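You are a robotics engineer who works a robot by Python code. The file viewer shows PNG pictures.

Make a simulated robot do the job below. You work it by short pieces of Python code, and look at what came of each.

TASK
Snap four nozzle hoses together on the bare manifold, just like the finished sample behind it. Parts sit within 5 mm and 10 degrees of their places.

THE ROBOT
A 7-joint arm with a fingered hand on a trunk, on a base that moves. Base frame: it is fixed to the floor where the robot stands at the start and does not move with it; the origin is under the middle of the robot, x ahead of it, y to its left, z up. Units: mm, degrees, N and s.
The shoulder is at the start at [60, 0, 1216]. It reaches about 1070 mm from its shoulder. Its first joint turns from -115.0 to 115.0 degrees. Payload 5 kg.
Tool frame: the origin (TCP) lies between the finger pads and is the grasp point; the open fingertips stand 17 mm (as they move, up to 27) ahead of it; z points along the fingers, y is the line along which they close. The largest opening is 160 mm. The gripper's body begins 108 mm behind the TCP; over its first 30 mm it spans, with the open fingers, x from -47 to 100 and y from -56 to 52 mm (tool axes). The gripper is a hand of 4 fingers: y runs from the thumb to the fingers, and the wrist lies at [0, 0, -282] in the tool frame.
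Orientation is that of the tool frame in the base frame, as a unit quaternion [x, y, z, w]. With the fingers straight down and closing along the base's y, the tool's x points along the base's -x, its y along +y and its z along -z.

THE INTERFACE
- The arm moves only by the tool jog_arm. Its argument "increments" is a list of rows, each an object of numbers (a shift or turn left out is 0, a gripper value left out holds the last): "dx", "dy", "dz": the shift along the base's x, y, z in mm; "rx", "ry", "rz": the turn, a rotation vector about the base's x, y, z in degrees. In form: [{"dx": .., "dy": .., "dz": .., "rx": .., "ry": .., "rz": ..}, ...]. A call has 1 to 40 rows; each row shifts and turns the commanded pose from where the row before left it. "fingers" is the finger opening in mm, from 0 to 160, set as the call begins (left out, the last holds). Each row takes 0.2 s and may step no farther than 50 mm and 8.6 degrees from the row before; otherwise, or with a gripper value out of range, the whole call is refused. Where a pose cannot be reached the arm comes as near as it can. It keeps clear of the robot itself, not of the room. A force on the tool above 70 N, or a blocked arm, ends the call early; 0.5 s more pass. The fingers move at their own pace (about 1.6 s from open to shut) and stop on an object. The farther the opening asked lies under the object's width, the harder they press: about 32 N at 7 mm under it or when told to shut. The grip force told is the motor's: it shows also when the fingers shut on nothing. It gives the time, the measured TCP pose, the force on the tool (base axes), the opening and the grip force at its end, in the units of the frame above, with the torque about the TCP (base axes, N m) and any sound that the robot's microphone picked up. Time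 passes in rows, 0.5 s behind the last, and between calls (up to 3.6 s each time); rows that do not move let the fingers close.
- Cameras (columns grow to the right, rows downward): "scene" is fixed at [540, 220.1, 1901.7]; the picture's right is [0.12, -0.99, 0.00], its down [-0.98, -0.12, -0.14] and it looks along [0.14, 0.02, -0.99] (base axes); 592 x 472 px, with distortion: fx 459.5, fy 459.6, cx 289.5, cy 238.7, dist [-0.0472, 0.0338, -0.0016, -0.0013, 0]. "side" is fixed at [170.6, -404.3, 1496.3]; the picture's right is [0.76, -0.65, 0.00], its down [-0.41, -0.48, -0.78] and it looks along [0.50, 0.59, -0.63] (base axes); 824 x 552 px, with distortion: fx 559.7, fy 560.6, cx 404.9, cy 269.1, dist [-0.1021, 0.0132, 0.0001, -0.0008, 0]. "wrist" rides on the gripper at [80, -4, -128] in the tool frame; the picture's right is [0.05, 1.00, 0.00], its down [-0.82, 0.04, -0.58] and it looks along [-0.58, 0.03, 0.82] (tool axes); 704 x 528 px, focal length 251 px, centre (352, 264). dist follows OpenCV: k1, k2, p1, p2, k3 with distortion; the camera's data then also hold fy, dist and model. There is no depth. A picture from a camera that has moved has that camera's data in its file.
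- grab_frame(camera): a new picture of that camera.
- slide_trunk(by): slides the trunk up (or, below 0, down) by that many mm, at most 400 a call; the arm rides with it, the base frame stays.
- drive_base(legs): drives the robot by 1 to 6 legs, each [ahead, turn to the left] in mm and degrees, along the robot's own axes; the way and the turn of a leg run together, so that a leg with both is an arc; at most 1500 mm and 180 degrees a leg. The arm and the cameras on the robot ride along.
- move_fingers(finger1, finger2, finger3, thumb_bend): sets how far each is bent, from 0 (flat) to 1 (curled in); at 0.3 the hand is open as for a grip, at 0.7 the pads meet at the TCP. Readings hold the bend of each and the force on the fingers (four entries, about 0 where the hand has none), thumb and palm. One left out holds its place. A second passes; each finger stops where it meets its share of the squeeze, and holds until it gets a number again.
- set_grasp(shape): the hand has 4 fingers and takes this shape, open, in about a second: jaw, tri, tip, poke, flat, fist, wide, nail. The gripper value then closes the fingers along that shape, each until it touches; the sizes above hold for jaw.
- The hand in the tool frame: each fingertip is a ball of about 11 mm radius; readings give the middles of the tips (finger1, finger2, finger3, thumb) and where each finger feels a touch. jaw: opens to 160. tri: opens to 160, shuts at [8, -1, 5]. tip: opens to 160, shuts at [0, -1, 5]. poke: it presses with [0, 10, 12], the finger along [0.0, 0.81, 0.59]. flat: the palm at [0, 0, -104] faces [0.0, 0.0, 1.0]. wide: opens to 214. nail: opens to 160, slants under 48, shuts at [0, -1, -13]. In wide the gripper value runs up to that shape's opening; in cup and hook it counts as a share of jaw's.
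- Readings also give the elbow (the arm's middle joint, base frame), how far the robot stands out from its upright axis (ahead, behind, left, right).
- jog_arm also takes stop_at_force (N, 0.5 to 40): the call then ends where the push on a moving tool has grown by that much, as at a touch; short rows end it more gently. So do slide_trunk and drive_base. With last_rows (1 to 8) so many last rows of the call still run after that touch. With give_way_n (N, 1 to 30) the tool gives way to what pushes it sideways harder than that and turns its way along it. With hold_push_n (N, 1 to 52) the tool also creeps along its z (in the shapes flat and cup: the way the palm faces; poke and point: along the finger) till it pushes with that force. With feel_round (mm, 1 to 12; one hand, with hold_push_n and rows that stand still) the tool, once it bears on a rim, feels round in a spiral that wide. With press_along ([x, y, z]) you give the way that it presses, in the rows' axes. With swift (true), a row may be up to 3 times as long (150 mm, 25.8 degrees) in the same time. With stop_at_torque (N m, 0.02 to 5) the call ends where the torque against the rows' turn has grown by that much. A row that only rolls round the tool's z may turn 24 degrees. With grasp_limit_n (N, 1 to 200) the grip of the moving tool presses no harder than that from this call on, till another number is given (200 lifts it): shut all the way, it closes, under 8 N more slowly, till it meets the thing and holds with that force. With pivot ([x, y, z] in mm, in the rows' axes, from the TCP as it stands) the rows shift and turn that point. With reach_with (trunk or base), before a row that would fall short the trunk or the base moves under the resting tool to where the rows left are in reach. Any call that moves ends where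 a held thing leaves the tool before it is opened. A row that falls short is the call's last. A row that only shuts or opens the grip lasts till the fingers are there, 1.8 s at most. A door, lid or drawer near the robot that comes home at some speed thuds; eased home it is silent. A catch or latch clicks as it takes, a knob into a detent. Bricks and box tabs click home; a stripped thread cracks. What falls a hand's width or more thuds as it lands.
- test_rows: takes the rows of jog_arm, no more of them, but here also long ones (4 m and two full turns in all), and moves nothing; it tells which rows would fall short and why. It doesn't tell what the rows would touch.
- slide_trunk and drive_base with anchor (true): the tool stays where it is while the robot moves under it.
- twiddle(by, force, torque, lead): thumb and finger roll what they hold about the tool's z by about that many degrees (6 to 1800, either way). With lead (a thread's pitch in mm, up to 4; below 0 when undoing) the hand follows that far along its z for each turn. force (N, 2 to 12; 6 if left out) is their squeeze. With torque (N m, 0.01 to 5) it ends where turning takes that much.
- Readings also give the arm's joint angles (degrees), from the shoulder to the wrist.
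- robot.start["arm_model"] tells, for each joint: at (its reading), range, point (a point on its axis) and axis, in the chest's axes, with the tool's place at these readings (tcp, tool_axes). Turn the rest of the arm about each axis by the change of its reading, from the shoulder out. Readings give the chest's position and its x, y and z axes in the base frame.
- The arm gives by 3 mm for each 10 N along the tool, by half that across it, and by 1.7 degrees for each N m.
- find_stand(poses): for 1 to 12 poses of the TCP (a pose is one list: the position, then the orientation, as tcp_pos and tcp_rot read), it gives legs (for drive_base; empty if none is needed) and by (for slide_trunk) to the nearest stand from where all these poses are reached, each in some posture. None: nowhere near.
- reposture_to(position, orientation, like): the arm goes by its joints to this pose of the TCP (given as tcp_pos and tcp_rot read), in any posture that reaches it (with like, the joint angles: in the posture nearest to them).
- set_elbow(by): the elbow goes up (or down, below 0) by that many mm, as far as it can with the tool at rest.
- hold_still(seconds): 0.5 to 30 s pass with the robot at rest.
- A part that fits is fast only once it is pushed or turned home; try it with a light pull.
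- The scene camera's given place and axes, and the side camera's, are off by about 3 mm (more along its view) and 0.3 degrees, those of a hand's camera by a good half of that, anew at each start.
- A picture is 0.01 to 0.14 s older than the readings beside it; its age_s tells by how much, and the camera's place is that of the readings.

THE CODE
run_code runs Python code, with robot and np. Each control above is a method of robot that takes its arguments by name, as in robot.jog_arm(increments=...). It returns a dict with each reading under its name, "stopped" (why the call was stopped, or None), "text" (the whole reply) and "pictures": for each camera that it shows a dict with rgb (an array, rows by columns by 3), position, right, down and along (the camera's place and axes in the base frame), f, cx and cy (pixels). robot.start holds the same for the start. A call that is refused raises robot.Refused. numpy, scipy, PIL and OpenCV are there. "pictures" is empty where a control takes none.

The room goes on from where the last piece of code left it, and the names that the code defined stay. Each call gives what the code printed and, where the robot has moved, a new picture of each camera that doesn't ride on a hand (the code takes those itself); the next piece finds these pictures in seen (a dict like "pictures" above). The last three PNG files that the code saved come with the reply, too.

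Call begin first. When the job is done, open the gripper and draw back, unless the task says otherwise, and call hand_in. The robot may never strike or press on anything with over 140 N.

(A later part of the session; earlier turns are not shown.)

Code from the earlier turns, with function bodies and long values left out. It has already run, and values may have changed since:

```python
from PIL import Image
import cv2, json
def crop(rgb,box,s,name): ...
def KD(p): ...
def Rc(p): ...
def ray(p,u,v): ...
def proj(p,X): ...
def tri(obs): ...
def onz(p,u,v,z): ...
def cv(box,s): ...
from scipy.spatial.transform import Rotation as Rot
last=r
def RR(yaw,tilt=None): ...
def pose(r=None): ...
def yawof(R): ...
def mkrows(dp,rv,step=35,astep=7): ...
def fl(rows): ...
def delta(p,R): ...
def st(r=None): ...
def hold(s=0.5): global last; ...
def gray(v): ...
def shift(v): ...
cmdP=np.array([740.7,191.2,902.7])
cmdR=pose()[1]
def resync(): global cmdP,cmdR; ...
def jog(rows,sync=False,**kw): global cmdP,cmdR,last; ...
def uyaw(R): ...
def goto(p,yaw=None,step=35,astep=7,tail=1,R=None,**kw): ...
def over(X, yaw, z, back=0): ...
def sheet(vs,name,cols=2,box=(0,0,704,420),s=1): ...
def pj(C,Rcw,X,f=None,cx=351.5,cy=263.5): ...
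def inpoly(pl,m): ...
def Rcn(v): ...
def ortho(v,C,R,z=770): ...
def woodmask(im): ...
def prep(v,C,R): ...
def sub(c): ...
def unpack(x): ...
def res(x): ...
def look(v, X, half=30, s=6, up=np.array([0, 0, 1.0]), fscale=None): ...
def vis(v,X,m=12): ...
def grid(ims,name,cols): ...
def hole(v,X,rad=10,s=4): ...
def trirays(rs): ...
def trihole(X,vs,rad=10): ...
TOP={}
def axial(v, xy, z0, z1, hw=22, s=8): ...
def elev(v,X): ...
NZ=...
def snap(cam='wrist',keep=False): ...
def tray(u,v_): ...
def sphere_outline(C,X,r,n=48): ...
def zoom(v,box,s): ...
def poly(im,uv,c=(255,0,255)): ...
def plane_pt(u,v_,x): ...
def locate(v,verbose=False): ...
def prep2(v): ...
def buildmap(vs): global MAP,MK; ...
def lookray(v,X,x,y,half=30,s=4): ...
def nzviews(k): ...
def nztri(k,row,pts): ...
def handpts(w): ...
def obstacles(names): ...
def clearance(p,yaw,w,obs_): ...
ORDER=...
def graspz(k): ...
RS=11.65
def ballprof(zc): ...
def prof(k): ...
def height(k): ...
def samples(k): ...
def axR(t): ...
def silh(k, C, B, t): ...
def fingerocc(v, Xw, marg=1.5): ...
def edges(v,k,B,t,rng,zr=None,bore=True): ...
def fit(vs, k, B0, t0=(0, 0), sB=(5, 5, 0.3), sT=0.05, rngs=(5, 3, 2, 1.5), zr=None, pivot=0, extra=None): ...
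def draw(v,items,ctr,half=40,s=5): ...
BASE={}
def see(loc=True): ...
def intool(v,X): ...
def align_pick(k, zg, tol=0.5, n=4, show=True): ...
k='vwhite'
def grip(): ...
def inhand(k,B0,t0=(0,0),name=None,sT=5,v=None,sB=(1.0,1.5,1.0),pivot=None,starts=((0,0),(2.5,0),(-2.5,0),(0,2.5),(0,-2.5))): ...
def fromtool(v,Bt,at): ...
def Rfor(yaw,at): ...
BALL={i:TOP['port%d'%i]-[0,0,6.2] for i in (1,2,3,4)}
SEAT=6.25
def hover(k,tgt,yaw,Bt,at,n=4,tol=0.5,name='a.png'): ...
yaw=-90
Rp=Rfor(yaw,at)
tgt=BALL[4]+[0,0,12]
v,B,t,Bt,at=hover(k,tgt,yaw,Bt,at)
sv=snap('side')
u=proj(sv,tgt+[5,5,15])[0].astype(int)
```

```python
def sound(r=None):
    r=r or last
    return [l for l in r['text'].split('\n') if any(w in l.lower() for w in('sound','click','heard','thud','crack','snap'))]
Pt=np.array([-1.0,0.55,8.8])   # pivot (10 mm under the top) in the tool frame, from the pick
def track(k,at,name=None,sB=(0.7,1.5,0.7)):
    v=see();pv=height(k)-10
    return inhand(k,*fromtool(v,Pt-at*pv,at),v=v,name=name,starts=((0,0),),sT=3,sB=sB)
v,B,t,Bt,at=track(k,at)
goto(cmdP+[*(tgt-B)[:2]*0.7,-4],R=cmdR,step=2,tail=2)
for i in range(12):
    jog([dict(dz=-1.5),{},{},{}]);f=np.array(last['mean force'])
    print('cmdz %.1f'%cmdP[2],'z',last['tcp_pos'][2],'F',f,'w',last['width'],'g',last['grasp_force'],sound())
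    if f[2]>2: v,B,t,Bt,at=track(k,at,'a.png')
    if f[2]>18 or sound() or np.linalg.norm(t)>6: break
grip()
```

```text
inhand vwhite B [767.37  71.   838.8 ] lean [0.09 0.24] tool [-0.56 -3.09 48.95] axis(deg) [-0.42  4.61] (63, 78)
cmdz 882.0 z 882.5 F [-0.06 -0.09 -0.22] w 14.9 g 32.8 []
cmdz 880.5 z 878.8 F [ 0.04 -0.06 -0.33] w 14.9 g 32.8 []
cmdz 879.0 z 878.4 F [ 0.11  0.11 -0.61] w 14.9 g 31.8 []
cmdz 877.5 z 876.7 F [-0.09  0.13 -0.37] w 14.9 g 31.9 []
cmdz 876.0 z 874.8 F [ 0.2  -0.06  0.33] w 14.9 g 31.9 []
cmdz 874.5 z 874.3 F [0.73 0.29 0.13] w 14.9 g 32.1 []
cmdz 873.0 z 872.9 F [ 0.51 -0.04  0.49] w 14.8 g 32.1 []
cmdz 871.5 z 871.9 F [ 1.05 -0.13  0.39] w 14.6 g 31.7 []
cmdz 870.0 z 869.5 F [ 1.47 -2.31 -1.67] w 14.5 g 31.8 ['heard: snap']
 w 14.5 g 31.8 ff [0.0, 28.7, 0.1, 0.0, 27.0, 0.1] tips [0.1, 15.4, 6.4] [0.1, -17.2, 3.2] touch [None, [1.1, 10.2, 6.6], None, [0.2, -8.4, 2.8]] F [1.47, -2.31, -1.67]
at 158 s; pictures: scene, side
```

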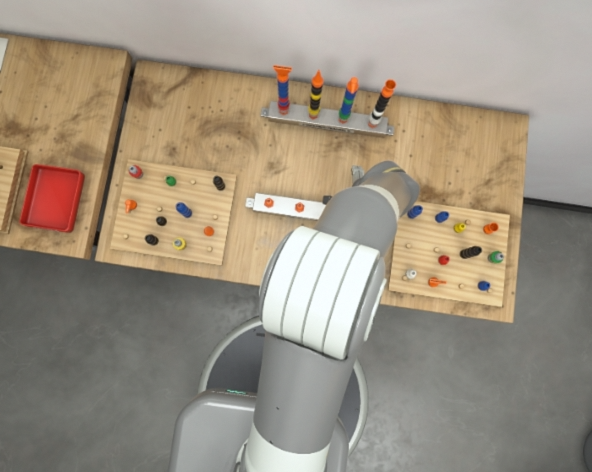

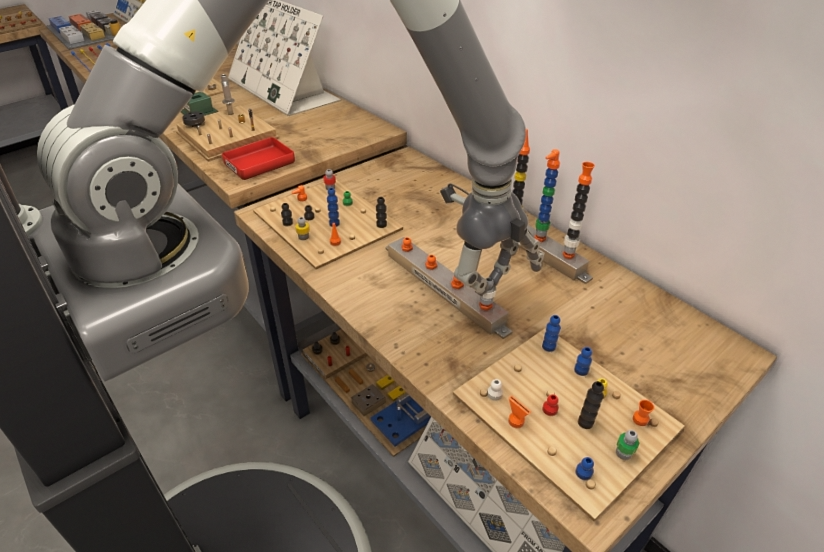

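```python
v,B,t,Bt,at=track(k,at)
jog([dict(dz=0.75),dict(dz=0.75),{},{},{}]);print('pull',last['mean force'],last['tcp_pos'],sound())
jog([dict(dz=-0.75),dict(dz=-0.75),{},{},{}]);print('back',last['mean force'],last['tcp_pos'],sound())
jog([{}]*6,fingers=40);grip()
def stand(k,B0,name='a.png',vs=None,sT=4):
    v=see();B,t,q=fit(vs+[v] if vs else v,k,B0,sB=(0.5,0.5,1.0),sT=sT,pivot=SEAT,rngs=(2.5,1.5,1.5),zr=(0,12) if k=='flat' else None)
    print(' stands',k,'B',B,'d',B-B0,'lean',t,q)
    if name: Image.fromarray(draw(v,[(k,B,t)],B+[0,0,height(k)/2],(110,80),5)).save(name)
    return v,B,t
v1,B,t=stand(k,BALL[4]-[0,0,SEAT])
goto(cmdP+[0,0,40],-90,step=10);goto(cmdP,-180,tail=2)
v2,B,t=stand(k,BALL[4]-[0,0,SEAT],'b.png',[v1])
```

```text
inhand vwhite B [767.15  71.25 820.38] lean [-0.11 -0.01] tool [-0.19 -3.26 49.13] axis(deg) [-0.71  4.47] (62, 79)
pull [2.85, -1.92, -5.09] [766.7, 72.3, 869.6] []
back [0.19, -2.31, -0.46] [766.9, 72.3, 869.5] []
 w 40.1 g 0.1 ff [0.1, 0.0, 0.0, 0.0, 0.0, 0.0] tips [0.2, 29.4, 6.3] [0.2, -33.1, 4.5] touch None F [0.07, -0.78, 0.28]
 stands vwhite B [767.22  71.31 821.04] d [0.13 0.02 0.59] lean [0.02 0.43] (137, 171)
 stands vwhite B [767.25  71.29 820.72] d [0.16 0.01 0.27] lean [0.16 0.23] (262, 323)
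at 166 s; pictures: scene, side, a.png, b.png
```

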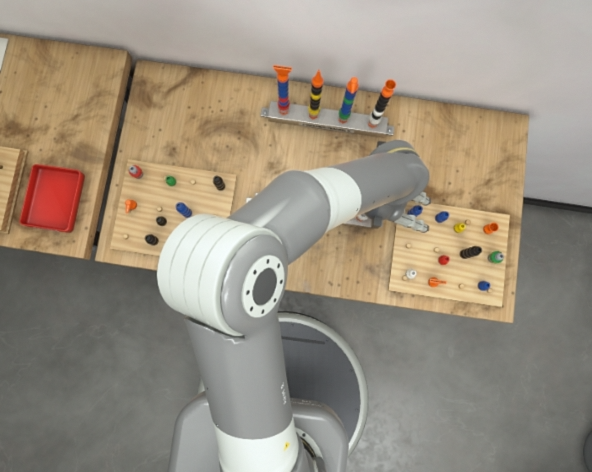

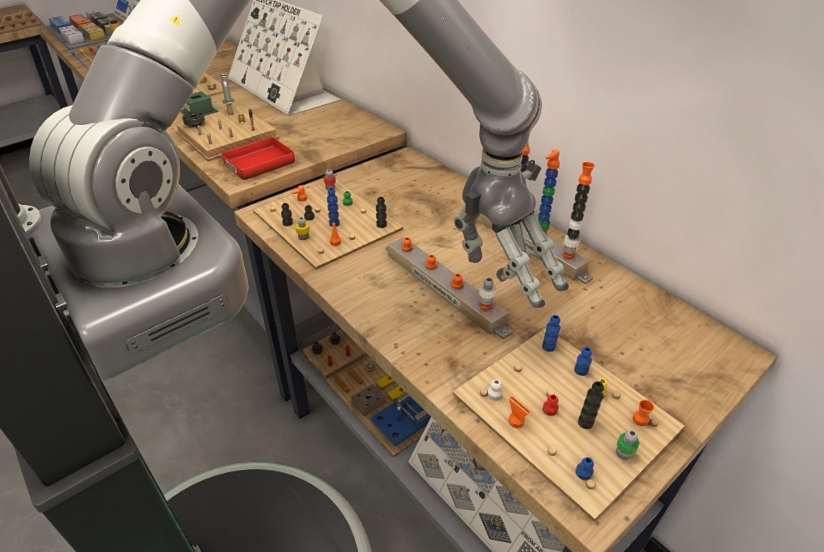

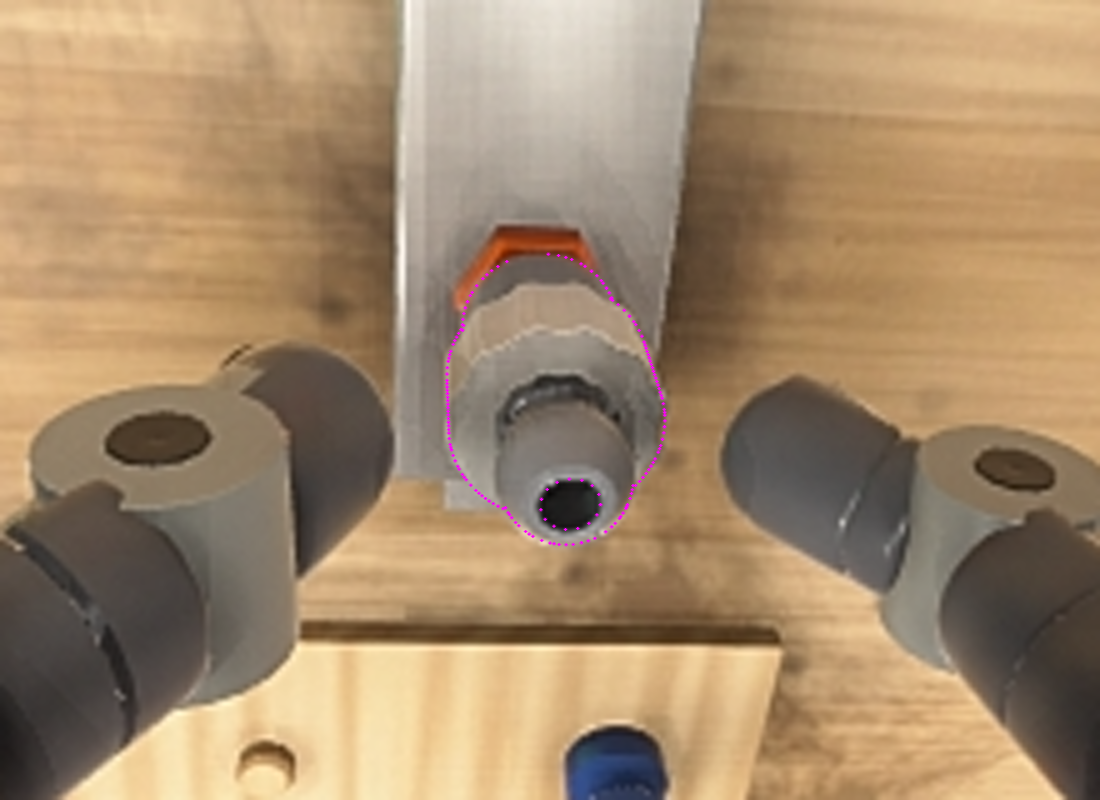

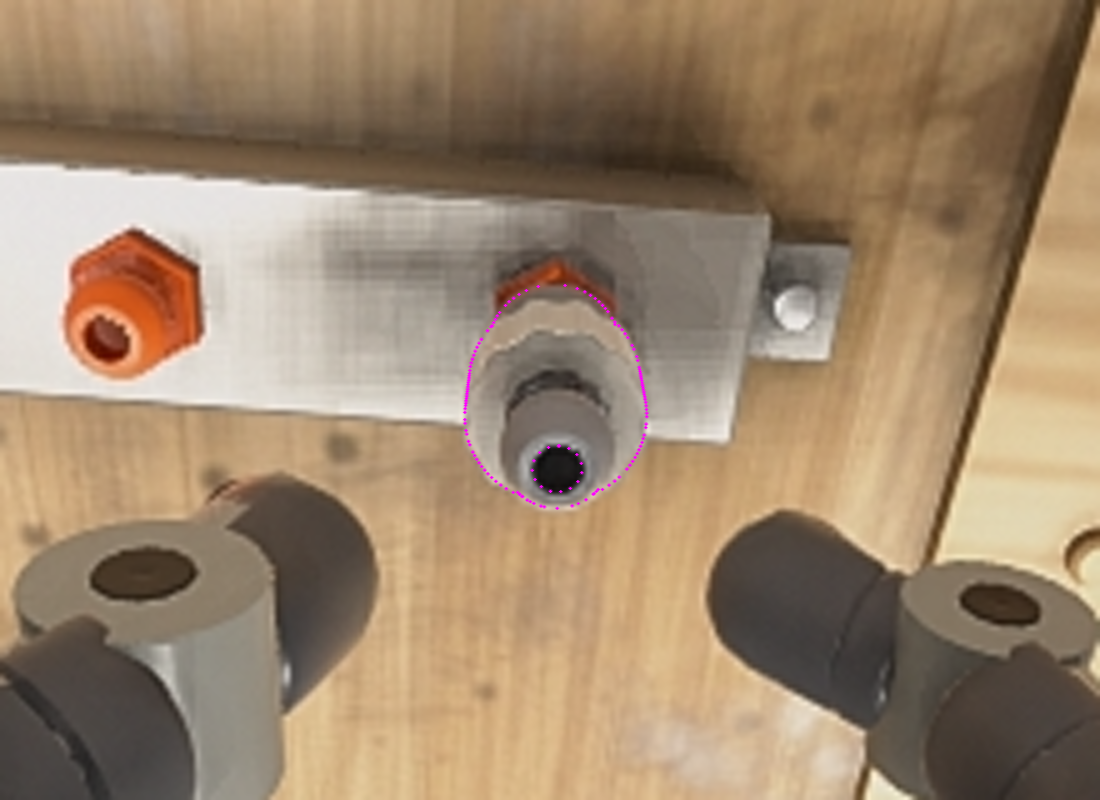

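```python
placed={4:['vwhite'],3:[],2:[],1:[]};BALL0={i:BALL[i].copy() for i in BALL}
BALL[4]=B+axR(t)[:,2]*44.3
goto([770,100,1000],-120,fingers=110);goto([780,190,1090],0)
SV=[]
for p in [[820,190,1040],[940,140,1100],[940,290,1100]]:
    goto(p,0,tail=2);SV.append(see())
goto([780,190,1090],0)
ims=[cv2.resize(v['rgb'][100:400,150:560],None,fx=2.2,fy=2.2,interpolation=cv2.INTER_CUBIC)[::-1,::-1] for v in SV]
grid(ims,'a.png',2)
```

```text
at 179 s; pictures: scene, side, a.png
```

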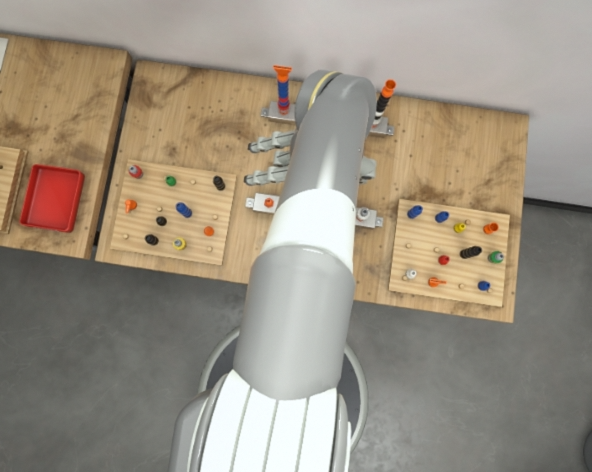

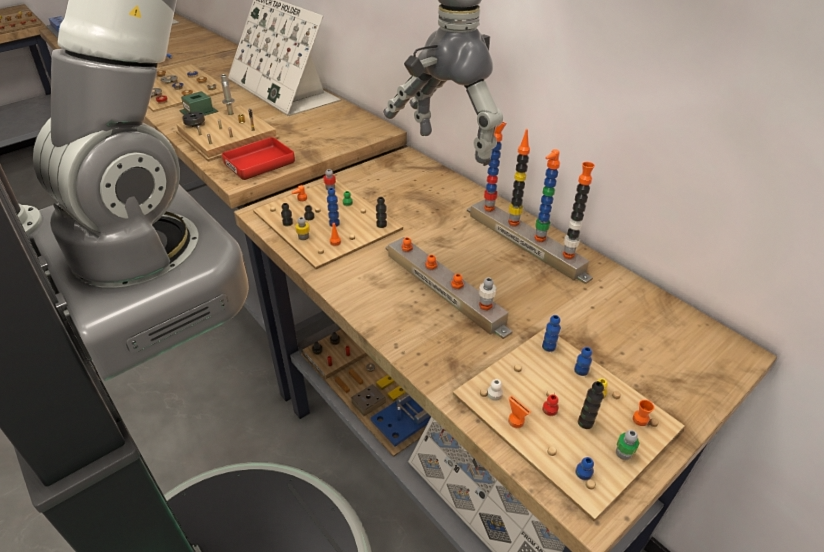

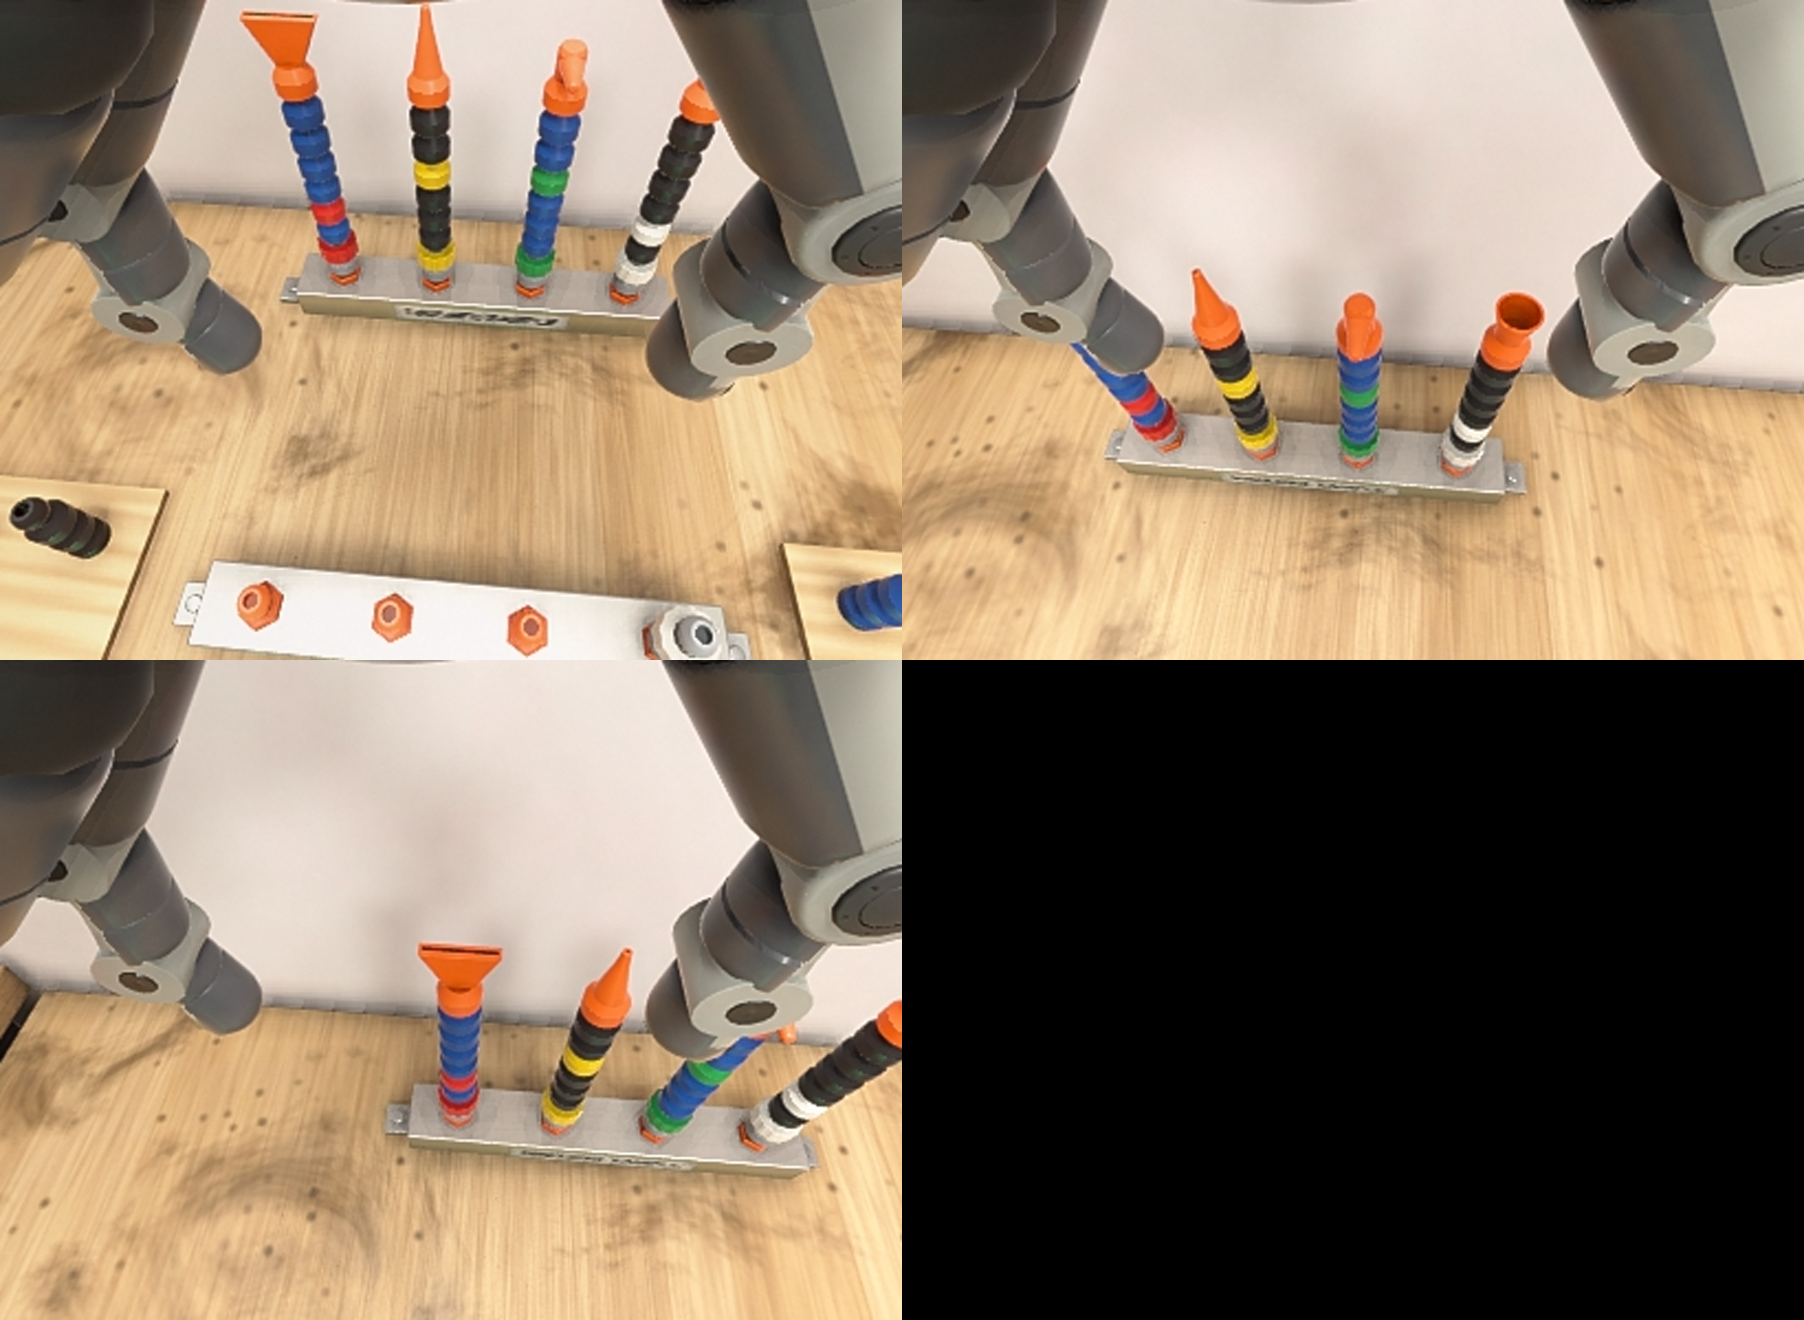

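```python
left=[k for k in ORDER if k!='vwhite']
def hosetop(i): return BALL[i][2]+6.2 if not(placed[i] and placed[i][-1] in NZ) else BALL[i][2]+46
def allobs(skip=None,skiph=None):
    return obstacles([k for k in left if k!=skip])+[(BALL[i][0],BALL[i][1],hosetop(i),14.5,'hose%d'%i) for i in BALL if i!=skiph]
def ZG(k):
    if k[0]=='v': return 50.5
    if k in NZ: return 17+7.5
    return height(k)-32.5+20.7+7
def bestyaw(k,lo=-190,hi=20):
    ob=allobs(k);p=BASE[k]+[0,0,ZG(k)];ys=np.arange(lo,hi+1,5)
    c=np.array([clearance(p,y,40,ob)[0] for y in ys]);s=np.minimum(c,30)-0.03*np.abs(ys+90)
    return ys[s.argmax()],c[s.argmax()]
def safez(hang): return max([o[2] for o in allobs()])+hang+30
def chk():
    if last['stopped']: raise RuntimeError('stopped: '+str(last['stopped']))
def travel(p,yaw,hang=20,R=None,**kw):
    z=max(safez(hang),p[2])
    if cmdP[2]<z-0.5: goto([*cmdP[:2],z],R=cmdR,step=20,tail=0);chk()
    goto([p[0],p[1],z],yaw,R=R,step=28,astep=6,tail=0,**kw);chk()
    goto(p,yaw,R=R,step=18,tail=2);chk()
H={}
def pick(k,yaw=None,force=16,w=40):
    global Pt
    if yaw is None: yaw,c=bestyaw(k)
    zg=ZG(k);c=clearance(BASE[k]+[0,0,zg],yaw,w,allobs(k));print('PICK',k,'yaw',yaw,'clear',c)
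    assert c[0]>10
    up=max(22,height(k)-zg+25)
    travel(BASE[k]+[0,0,zg+up],yaw,fingers=w)
    v,B,e=align_pick(k,zg+up,tol=1.2,n=2,show=False);assert np.linalg.norm(e)<3
    goto(cmdP+e*0.7-[0,0,up],yaw,step=8,tail=2);chk()
    v,B,e=align_pick(k,zg,tol=0.6,show=False);assert np.linalg.norm(e)<1.8
    pv=height(k)-10 if k not in NZ else 17
    Pt=intool(v,B+[0,0,pv]);Pt[1]=0.3;H.update(k=k,pv=pv,yaw=yaw,vpick=v)
    jog([{}]*9,fingers=0,grasp_limit_n=5);chk()
    jog([{}]*4,fingers=0,grasp_limit_n=force);grip();chk()
    H['at']=v['tRB'].T@np.array([0,0,1.]);trk(multi=True)
    goto(cmdP+[0,0,12],yaw,step=3,tail=1);chk();goto(cmdP+[0,0,25],yaw,step=10,tail=2);chk();grip()
    left.remove(k)
    return trk('a.png',multi=True)
def trk(name=None,multi=False,sB=(0.7,1.5,0.7)):
    v=see();at=H['at']
    v,B,t,Bt,at=inhand(H['k'],*fromtool(v,Pt-at*H['pv'],at),v=v,name=name,starts=((0,0),(2.5,0),(-2.5,0),(0,2.5),(0,-2.5)) if multi else ((0,0),),sT=4,sB=sB,pivot=H['pv'])
    H.update(at=at,Bt=Bt);return v,B,t
def bring(i,yaw=-90,name='b.png'):
    k=H['k'];Rp=Rfor(yaw,H['at']);tgt=BALL[i]+[0,0,11];H.update(i=i,pyaw=yaw)
    print('BRING',k,'to',i,'clear',clearance(BALL[i]+[0,0,ZG(k)-SEAT],yaw,40,allobs(None,i)))
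    travel(tgt-Rp@H['Bt']+[0,0,4],yaw,hang=ZG(k)+5,R=Rp)
    for n in range(5):
        v,B,t=trk(name,multi=(n==0));e=tgt-B;print('  hover err',e,'nloc',v['nloc'])
        if (np.linalg.norm(e[:2])<0.6 and np.linalg.norm(t)<1.2 and abs(e[2])<2) or n==4: break
        assert np.linalg.norm(e)<15
        dR=axR(t).T if np.linalg.norm(t)>0.9 else np.eye(3)
        d=tgt+dR@(v['tpB']-B)-v['tpB']
        goto(cmdP+d*(1 if np.linalg.norm(d)>1.5 else 0.8),yaw,R=dR@cmdR,tail=2);chk()
    H.update(B=B,t=t);return np.linalg.norm(e[:2])<1.3 and np.linalg.norm(t)<2
def press(fmax=12):
    i=H['i'];B=H['B'];gap=B[2]-(BALL[i][2]-SEAT);z0=cmdP[2]
    goto(cmdP-[0,0,B[2]-BALL[i][2]-6],R=cmdR,step=3,tail=2);chk()
    v,B,t=trk();e=BALL[i]-B
    if np.linalg.norm(e[:2])>0.6: goto(cmdP+[*(e[:2]*0.7),0],R=cmdR,tail=1)
    snapped=False
    while z0-cmdP[2]<gap+7:
        jog([dict(dz=-1.5 if z0-cmdP[2]<gap-3 else -1.0),{},{},{}]);f=np.array(last['mean force']);s=sound()
        print('  left %.1f'%(gap-z0+cmdP[2]),'F',f,'w',last['width'],s)
        if any('snap' in x for x in s): snapped=True;break
        if f[2]>fmax or np.linalg.norm(f[:2])>7 or last['stopped']: break
    H['snapped']=snapped;return snapped
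def release(name='c.png',pull=True):
    k,i=H['k'],H['i']
    if pull:
        jog([{},{},{}]);f0=np.array(last['mean force'])
        for n in range(3):
            jog([dict(dz=1),{},{},{}]);f=np.array(last['mean force'])
            if f[2]<-3: break
        print('  pull',f0,'->',f,'after',n+1,'mm',sound())
        jog([dict(dz=-(n+1)),{}])
        assert f[2]<-2 and not sound()
    jog([{}]*6,fingers=40)
    v,B,t=stand(k,BALL[i]-[0,0,SEAT],name)
    placed[i].append(k);H['Bs']=B
    if k not in NZ: BALL[i]=np.r_[(B+axR(t)[:,2]*(height(k)-6.2))[:2],BALL[i][2]-SEAT+height(k)-6.2]
    print('  hose',i,placed[i],'ball off',BALL[i]-BALL0[i])
    goto(cmdP+[0,0,max(25,height(k)-ZG(k)+30)],R=cmdR,step=10);chk()
pick('vgreen');ok=bring(3);print(ok)
```

```text
PICK vgreen yaw -130 clear (np.float64(22.899560741205526), 'blue1')
 align vgreen err [-0.67  1.98  1.54] (130, 165) nloc 12 dB [0.01 0.39 0.09]
 align vgreen err [-0.62 -0.36 -0.14] (129, 163) nloc 13 dB [-0.28  0.29  0.19]
 align vgreen err [ 0.35  0.15 -0.47] (129, 171) nloc 7 dB [-0.12  0.29  0.22]
 w 12.2 g 15.9 ff [0.0, 15.0, 0.0, 0.0, 14.6, 0.1] tips [0.1, 15.0, 5.6] [-0.5, -20.5, 3.9] touch [None, [0.9, 8.0, 7.1], None, [-0.9, -10.4, 3.8]] F [0.05, -0.31, 0.18]
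 inhand vgreen B [ 706.35 -263.05  784.4 ] lean [ 4.54 -1.41] tool [-0.25 -2.95 51.11] axis(deg) [1.63 4.46] (57, 89)
 w 12.2 g 15.8 ff [0.0, 14.7, 0.0, 0.0, 14.4, 0.1] tips [0.1, 15.0, 5.6] [-0.5, -20.5, 3.9] touch [None, [0.9, 8.3, 6.9], None, [0.3, -9.7, 4.4]] F [0.63, -0.21, 0.3]
 inhand vgreen B [ 705.76 -263.77  821.73] lean [ 4.1  -0.53] tool [-0.55 -2.9  51.52] axis(deg) [1.96 3.53] (54, 86)
BRING vgreen to 3 clear (np.float64(53.54189231151223), 'hose4')
 inhand vgreen B [769.17 141.76 839.89] lean [1.03 4.63] tool [-3.88 -2.97 50.57] axis(deg) [6.64 4.58] (53, 75)
  hover err [-0.17  4.43 -2.19] nloc 70
 inhand vgreen B [768.58 144.59 838.79] lean [-0.29  0.51] tool [-3.99 -2.92 50.49] axis(deg) [6.95 4.29] (45, 76)
  hover err [ 0.42  1.6  -1.09] nloc 65
 inhand vgreen B [769.21 146.34 838.33] lean [-1.38  1.18] tool [-4.59 -2.1  50.53] axis(deg) [7.62 3.19] (46, 76)
  hover err [-0.21 -0.15 -0.63] nloc 67
 inhand vgreen B [767.26 145.95 837.42] lean [ 1.83 -0.62] tool [-3.98 -3.53 50.52] axis(deg) [7.   4.88] (39, 77)
  hover err [1.73 0.24 0.28] nloc 64
 inhand vgreen B [770.17 145.76 838.02] lean [-1.49  0.64] tool [-4.61 -2.21 50.62] axis(deg) [7.59 3.36] (49, 77)
  hover err [-1.17  0.43 -0.32] nloc 64
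True
at 204 s; pictures: scene, side, a.png, b.png
```

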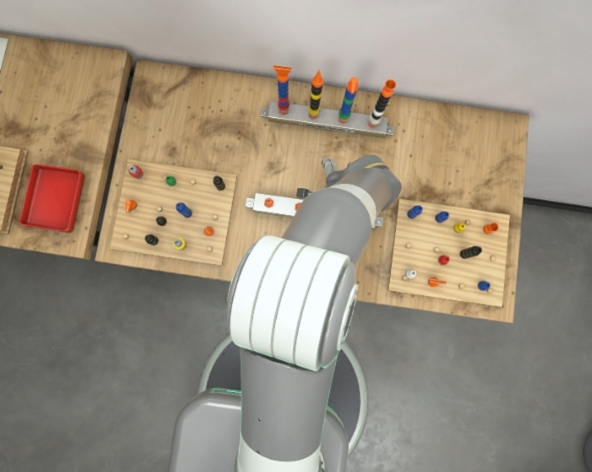

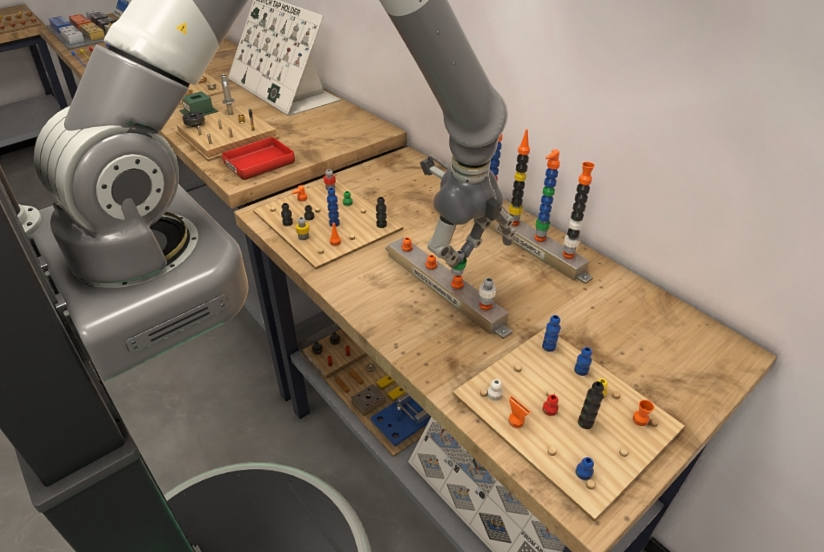

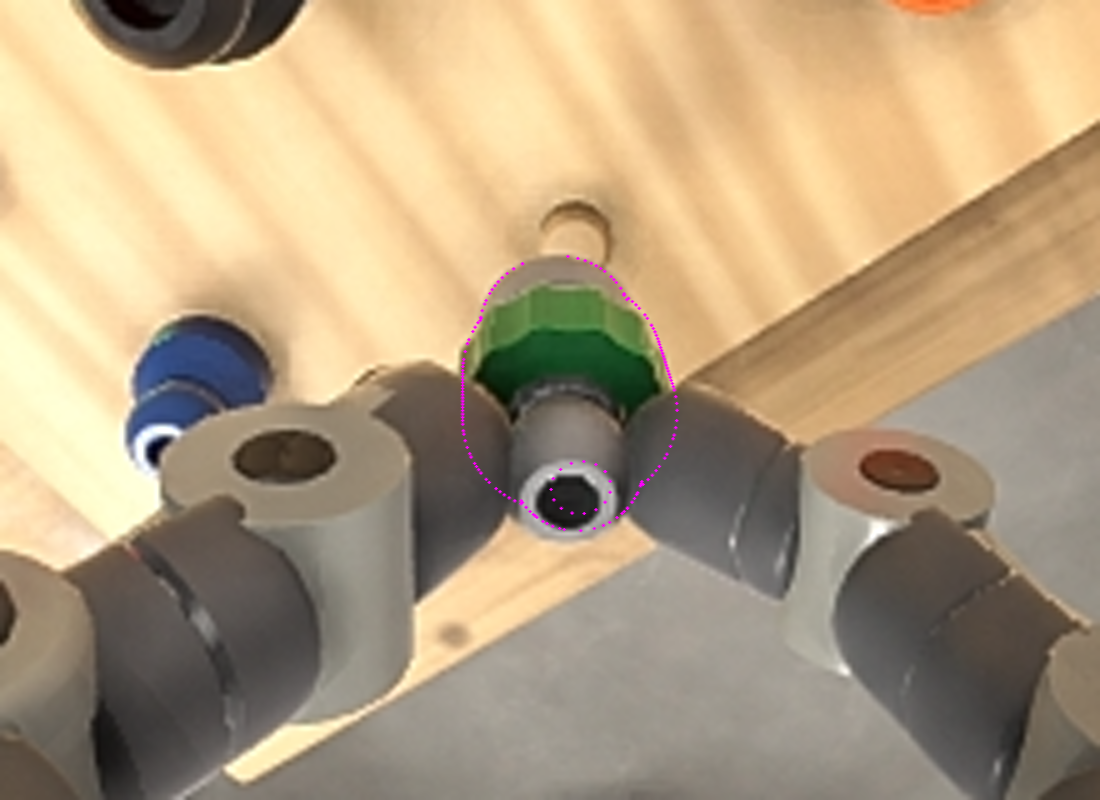

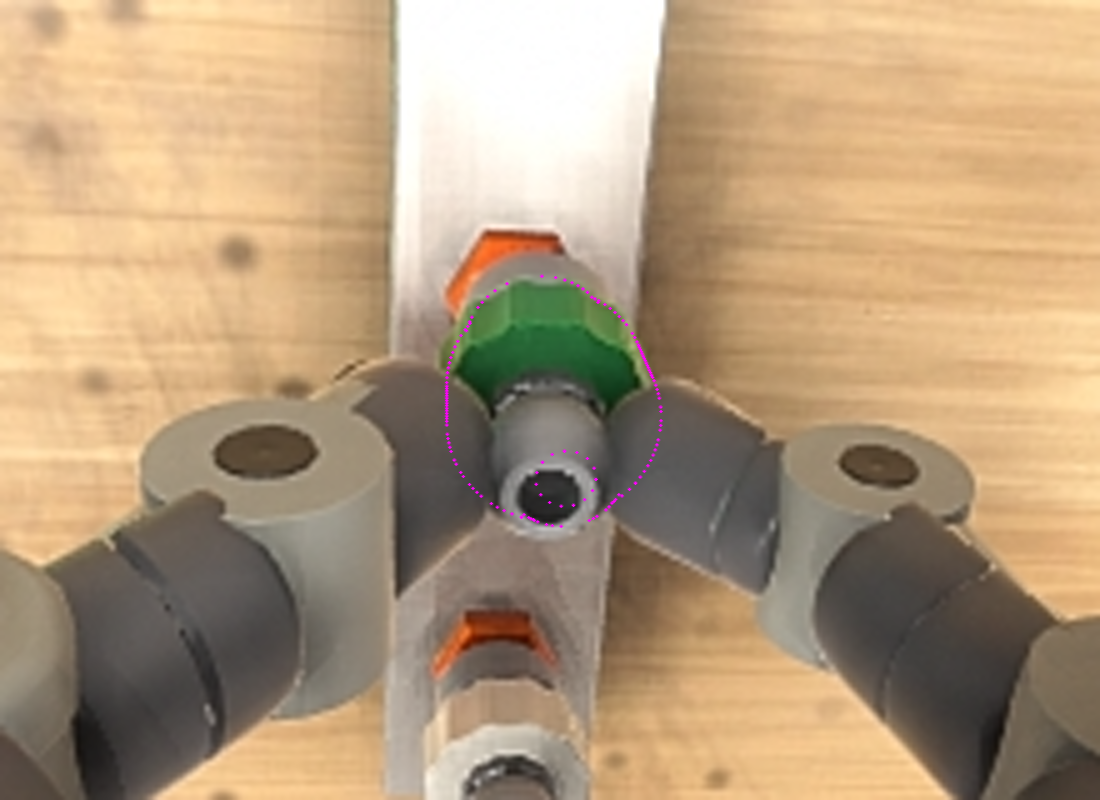

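```python
def creases(k,C,B,t):
    if k[0]=='v': cs=[(14.1,17.5),(14.1,32.3)]
    else: cs=[(RS,11)]
    o,zz,rr=samples(k);A=axR(t);c=A.T@(C-B);ph=np.arctan2(c[1],c[0])+np.radians(np.linspace(-55,55,16))
    e=np.c_[np.cos(ph),np.sin(ph),0*ph]
    if k[0]!='v': return np.zeros((0,3)),np.zeros((0,3))
    return np.vstack([e*r+[0,0,z] for r,z in cs]),np.vstack([e for _ in cs])
def edges(v,k,B,t,rng,zr=None,bore=True):
    X,N=silh(k,v['C'],B,t);typ=np.zeros(len(X),int)
    Xc,Nc=creases(k,v['C'],B,t);X=np.vstack([X,Xc]);N=np.vstack([N,Nc]);typ=np.r_[typ,np.full(len(Xc),2)]
    if bore and k not in NZ:
        ph=np.linspace(0,2*np.pi,32,endpoint=False);e=np.c_[np.cos(ph),np.sin(ph),0*ph]
        X=np.vstack([X,e*3.7+[0,0,height(k)]]);N=np.vstack([N,e]);typ=np.r_[typ,np.ones(32,int)]
    A=axR(t);Xw=B+X@A.T;keep=~fingerocc(v,Xw)|(typ==1)
    if zr is not None: keep&=(X[:,2]>=zr[0])&(X[:,2]<=zr[1])
    X,N,Xw,typ=X[keep],N[keep],Xw[keep],typ[keep];isb=typ==1;isc=typ>0
    if len(X)==0: return X,np.zeros((0,2)),np.zeros((0,2)),np.zeros(0)
    u=pj(v['C'],v['R'],Xw);n=pj(v['C'],v['R'],Xw+N@A.T*0.1)-u
    dv=Xw-v['C'];tg=np.cross(N@A.T,dv);tg[isc]=np.cross(N[isc]@A.T,A[:,2]);tg/=np.linalg.norm(tg,axis=1,keepdims=True)
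    tu=pj(v['C'],v['R'],Xw+tg*0.1)-u;n2=np.c_[tu[:,1],-tu[:,0]];n2/=np.linalg.norm(n2,axis=1,keepdims=True);n=n2*np.sign((n2*n).sum(1))[:,None]
    if 'fl' not in v: v['fl']=cv2.GaussianBlur(v['rgb'].astype(np.float32),(0,0),0.6)
    s=np.arange(-rng-.5,rng+.51,0.125);q=(u[:,None]+s[None,:,None]*n[:,None]).astype(np.float32)
    pr=cv2.remap(v['fl'],q[...,0],q[...,1],cv2.INTER_CUBIC)
    df=pr[:,8:]-pr[:,:-8];g=np.linalg.norm(df,axis=-1);g[isb]*=(df[isb].sum(-1)>0);s=s[4:-4]
    j=(g*np.exp(-0.5*(s/rng)**2)).argmax(1);ar=np.arange(len(j))
    for _ in range(4):
        jp=np.minimum(j+1,len(s)-1);jm=np.maximum(j-1,0);j=np.where(g[ar,jp]>g[ar,j],jp,np.where(g[ar,jm]>g[ar,j],jm,j))
    w=np.minimum(g[ar,j]/25,1)*(j>0)*(j<len(s)-1)*(u[:,0]>3)*(u[:,0]<700)*(u[:,1]>3)*(u[:,1]<395)*np.where(typ==2,0.6,1)
    return X,u+s[j,None]*n,n,w
def trk(name=None,multi=False,sB=(0.8,0.8,0.8),v=None):
    v=v or see();k=H['k'];pv=H['pv'];B0,t0=fromtool(v,Pt-H['at']*pv,H['at']);P0=B0+axR(t0)[:,2]*pv;out=[]
    if k not in NZ:
        top=B0+axR(t0)[:,2]*height(k);Y,c=hole(v,top,5)
        if c>0.15: top=Y
        else: print('  no bore',c)
    st_=[(a,b) for a in(-4,0,4) for b in(-4,0,4)] if multi else [(0,0)]
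    for d in st_:
        t1=t0+d;B1=(top-axR(t1)[:,2]*height(k)) if k not in NZ else P0-axR(t1)[:,2]*pv
        B,t,q=fit(v,k,B1,t1,sB=sB,sT=5,zr=(0,12) if k=='flat' else None,pivot=height(k) if k not in NZ else pv,rngs=(2.5,2,1.5))
        out.append((q[0]/max(q[1],1)-0.005*np.linalg.norm(t-t0),B,t,q))
    _,B,t,q=max(out,key=lambda a:a[0])
    Bt=intool(v,B);at=v['tRB'].T@axR(t)[:,2];H.update(at=at,Bt=Bt,q=q[0]/q[1],v=v)
    print(' held',k,'B',B,'lean',t,'tool',Bt,'axis',np.degrees(at[:2]),q)
    if name: Image.fromarray(draw(v,[(k,B,t)],B+[0,0,height(k)/2],(80,60),5)).save(name)
    return v,B,t
H['at']=np.array([0,0.03,-1.]);v,B,t=trk('a.png',multi=True);v,B,t=trk(multi=True);print(Pt)
```

```text
held vgreen B [769.78 150.36 838.87] lean [-3.4  -7.28] tool [ 0.04 -2.49 50.33] axis [-0.29  1.47] (109, 133)
 held vgreen B [769.71 150.23 838.76] lean [-3.21 -7.2 ] tool [-0.07 -2.62 50.4 ] axis [-0.22  1.64] (113, 138)
[ 0.38  0.3  10.46]
at 204 s; pictures: a.png
```

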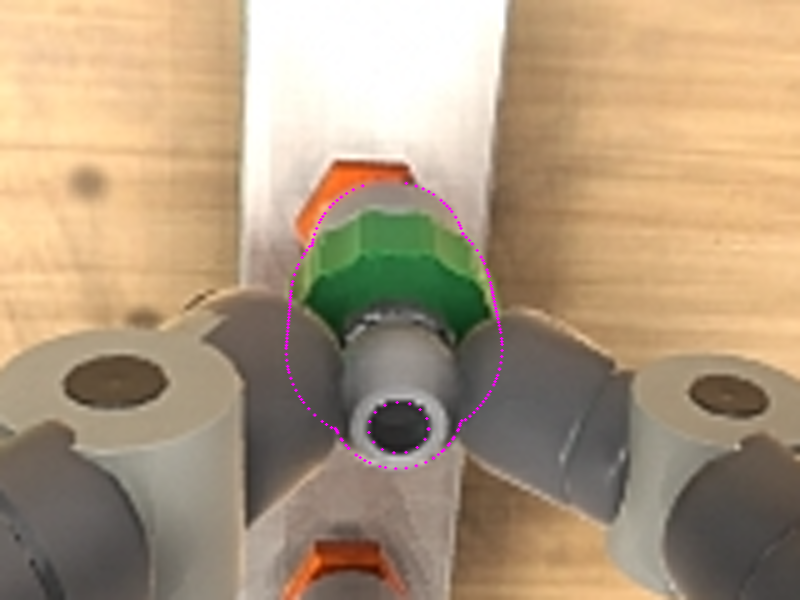

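```python
ok=bring(3,name='a.png');print(ok,H['q'])
if ok and H['q']>0.7:
    if press(): release()
```

```text
BRING vgreen to 3 clear (np.float64(53.54189231151223), 'hose4')
 held vgreen B [768.17 144.42 840.27] lean [ 0.24 -0.43] tool [ 0.19 -2.64 50.57] axis [-0.65  1.74] (99, 132)
  hover err [ 0.83  1.77 -2.57] nloc 70
 held vgreen B [769.06 145.33 836.98] lean [ 0.73 -0.2 ] tool [-0.11 -3.09 50.81] axis [-0.41  2.32] (94, 135)
  hover err [-0.06  0.86  0.72] nloc 70
 held vgreen B [768.94 146.37 837.39] lean [ 0.71 -0.35] tool [-0.01 -3.06 50.86] axis [-0.55  2.31] (93, 132)
  hover err [ 0.06 -0.18  0.31] nloc 70
True 0.7045454545454546
 held vgreen B [769.08 147.01 833.35] lean [ 0.76 -0.45] tool [ 0.06 -3.08 50.99] axis [-0.66  2.3 ] (92, 132)
  left 10.8 F [ 0.17 -0.04 -0.22] w 11.7 []
  left 9.2 F [-0.01 -0.11 -0.21] w 11.7 []
  left 7.8 F [-0.58  0.11 -0.59] w 11.7 []
  left 6.2 F [ 0.38 -0.24 -0.35] w 11.7 []
  left 4.8 F [-0.04  0.02 -0.08] w 11.7 []
  left 3.2 F [-0.28 -0.07  0.1 ] w 11.7 []
  left 1.8 F [-0.59 -0.08 -0.17] w 11.7 []
  left 0.8 F [-0.23 -0.21  0.09] w 11.7 []
  left -0.2 F [0.27 0.07 0.13] w 11.7 []
  left -1.2 F [ 0.48 -0.27  0.07] w 11.7 []
  left -2.2 F [-0.41  0.18  3.6 ] w 11.7 ['heard: snap']
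  pull [-0.58 -0.18  3.07] -> [-0.51  0.3  -4.88] after 3 mm []
 stands vgreen B [769.17 146.53 821.97] d [0.17 0.34 1.52] lean [-0.51  0.55] (167, 208)
  hose 3 ['vgreen'] ball off [-0.22  0.77 38.06]
at 228 s; pictures: scene, side, a.png, c.png
```

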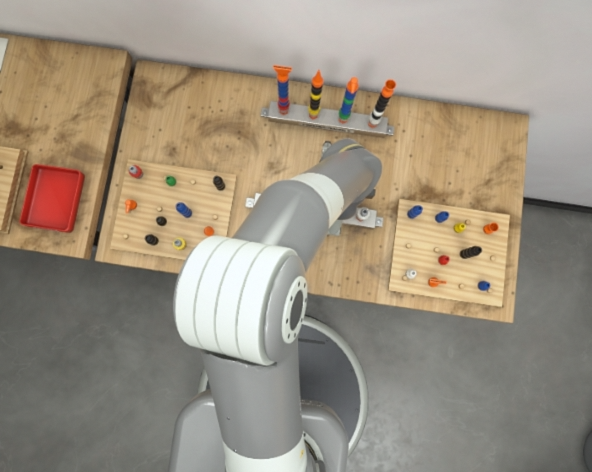

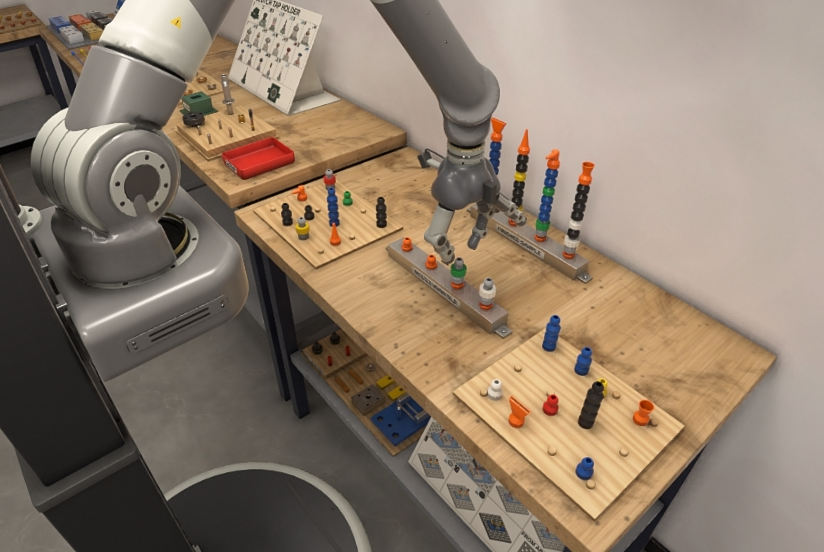

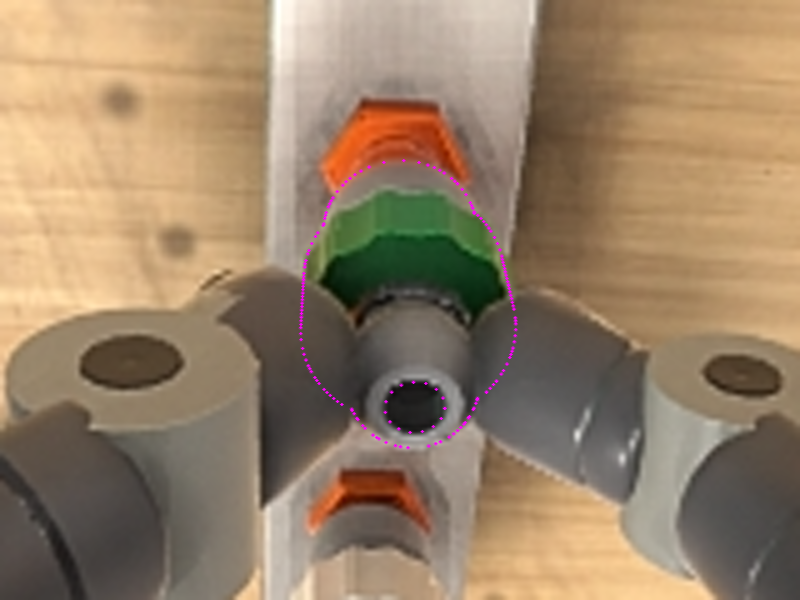

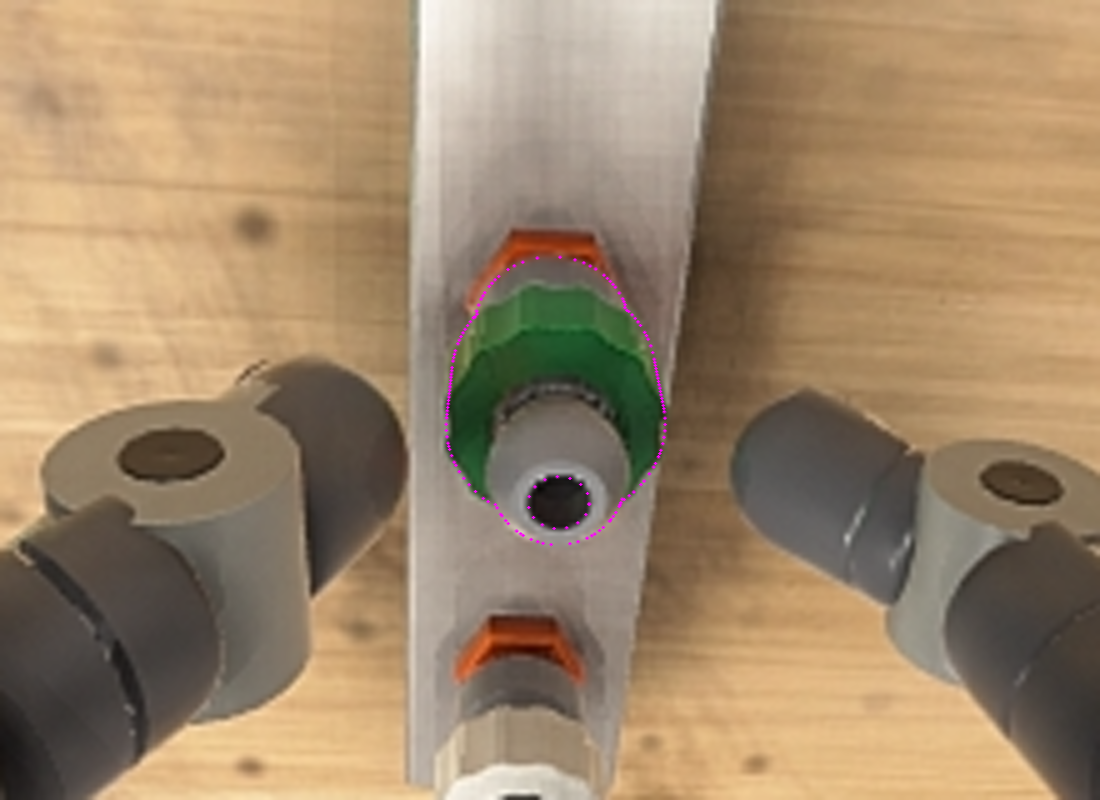

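```python
def do(k,i,yaw=None,pyaw=-90,**kw):
    pick(k,yaw,**kw)
    assert H['q']>0.55 and last['width']>6
    ok=bring(i,pyaw);print('ok',ok,H['q'])
    if ok and H['q']>0.6:
        if press(): release();return True
    print('NOT PLACED');return False
do('vyel',2)
```

```text
PICK vyel yaw -40 clear (np.float64(21.094472228737622), 'black2')
 align vyel err [-0.44  1.33  1.07] (165, 201) nloc 13 dB [0.2  0.12 0.17]
 align vyel err [1.02 0.52 0.67] (174, 207) nloc 14 dB [0.14 0.23 0.21]
 align vyel err [0.17 0.14 0.49] (175, 213) nloc 6 dB [ 0.11 -0.16  0.26]
 w 13.8 g 16.2 ff [0.1, 14.7, 0.0, 0.0, 14.3, 0.0] tips [0.7, 14.6, 5.6] [0.1, -18.8, 3.0] touch [None, [0.8, 9.3, 9.0], None, [-1.3, -9.6, 4.0]] F [0.31, 0.27, 0.29]
 held vyel B [645.13 494.26 784.26] lean [2.41 2.3 ] tool [ 0.53 -3.37 49.68] axis [-0.74  3.29] (118, 133)
 w 13.5 g 16.2 ff [0.0, 14.6, 0.0, 0.0, 14.4, 0.0] tips [0.7, 14.6, 5.6] [0.1, -18.8, 3.0] touch [None, [0.9, 8.9, 6.9], None, [-1.4, -10.8, 4.6]] F [0.13, 0.0, -0.02]
 held vyel B [645.05 494.08 821.47] lean [2.36 2.39] tool [ 0.36 -3.33 49.87] axis [-0.59  3.35] (115, 127)
BRING vyel to 2 clear (np.float64(53.01471087458542), 'hose3')
 held vyel B [770.97 218.36 840.9 ] lean [0.31 0.13] tool [ 0.59 -3.42 49.38] axis [-0.73  3.64] (110, 130)
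  hover err [-0.18  2.92 -3.2 ] nloc 71
 held vyel B [770.54 221.7  837.85] lean [ 0.3  -0.08] tool [ 0.74 -3.46 49.53] axis [-0.91  3.66] (108, 135)
  hover err [ 0.25 -0.43 -0.15] nloc 65
ok True 0.8
 held vyel B [770.69 222.72 832.72] lean [ 0.38 -0.09] tool [ 0.73 -3.48 49.73] axis [-0.92  3.78] (114, 133)
  left 10.8 F [-0.16 -0.37 -0.24] w 13.4 []
  left 9.2 F [-0.03  0.09 -0.07] w 13.4 []
  left 7.8 F [-0.07  0.06 -0.01] w 13.4 []
  left 6.2 F [-0.07 -0.3  -0.29] w 13.4 []
  left 4.8 F [-0.1   0.01 -0.36] w 13.4 []
  left 3.2 F [-0.1   0.27 -0.11] w 13.4 []
  left 1.8 F [ 0.02 -0.39 -0.46] w 13.4 []
  left 0.8 F [0.07 0.04 0.26] w 13.4 []
  left -0.2 F [-0.13  0.24 -0.39] w 13.4 []
  left -1.2 F [-0.43 -0.35  2.16] w 13.5 ['heard: snap']
  pull [-0.55 -0.31  3.76] -> [ 0.28  1.69 -4.96] after 3 mm []
 stands vyel B [771.01 221.34 820.89] d [0.21 0.06 0.44] lean [-0.31  0.14] (173, 215)
  hose 2 ['vyel'] ball off [-0.03  0.17 38.06]
at 266 s; pictures: scene, side, a.png, b.png, c.png
```

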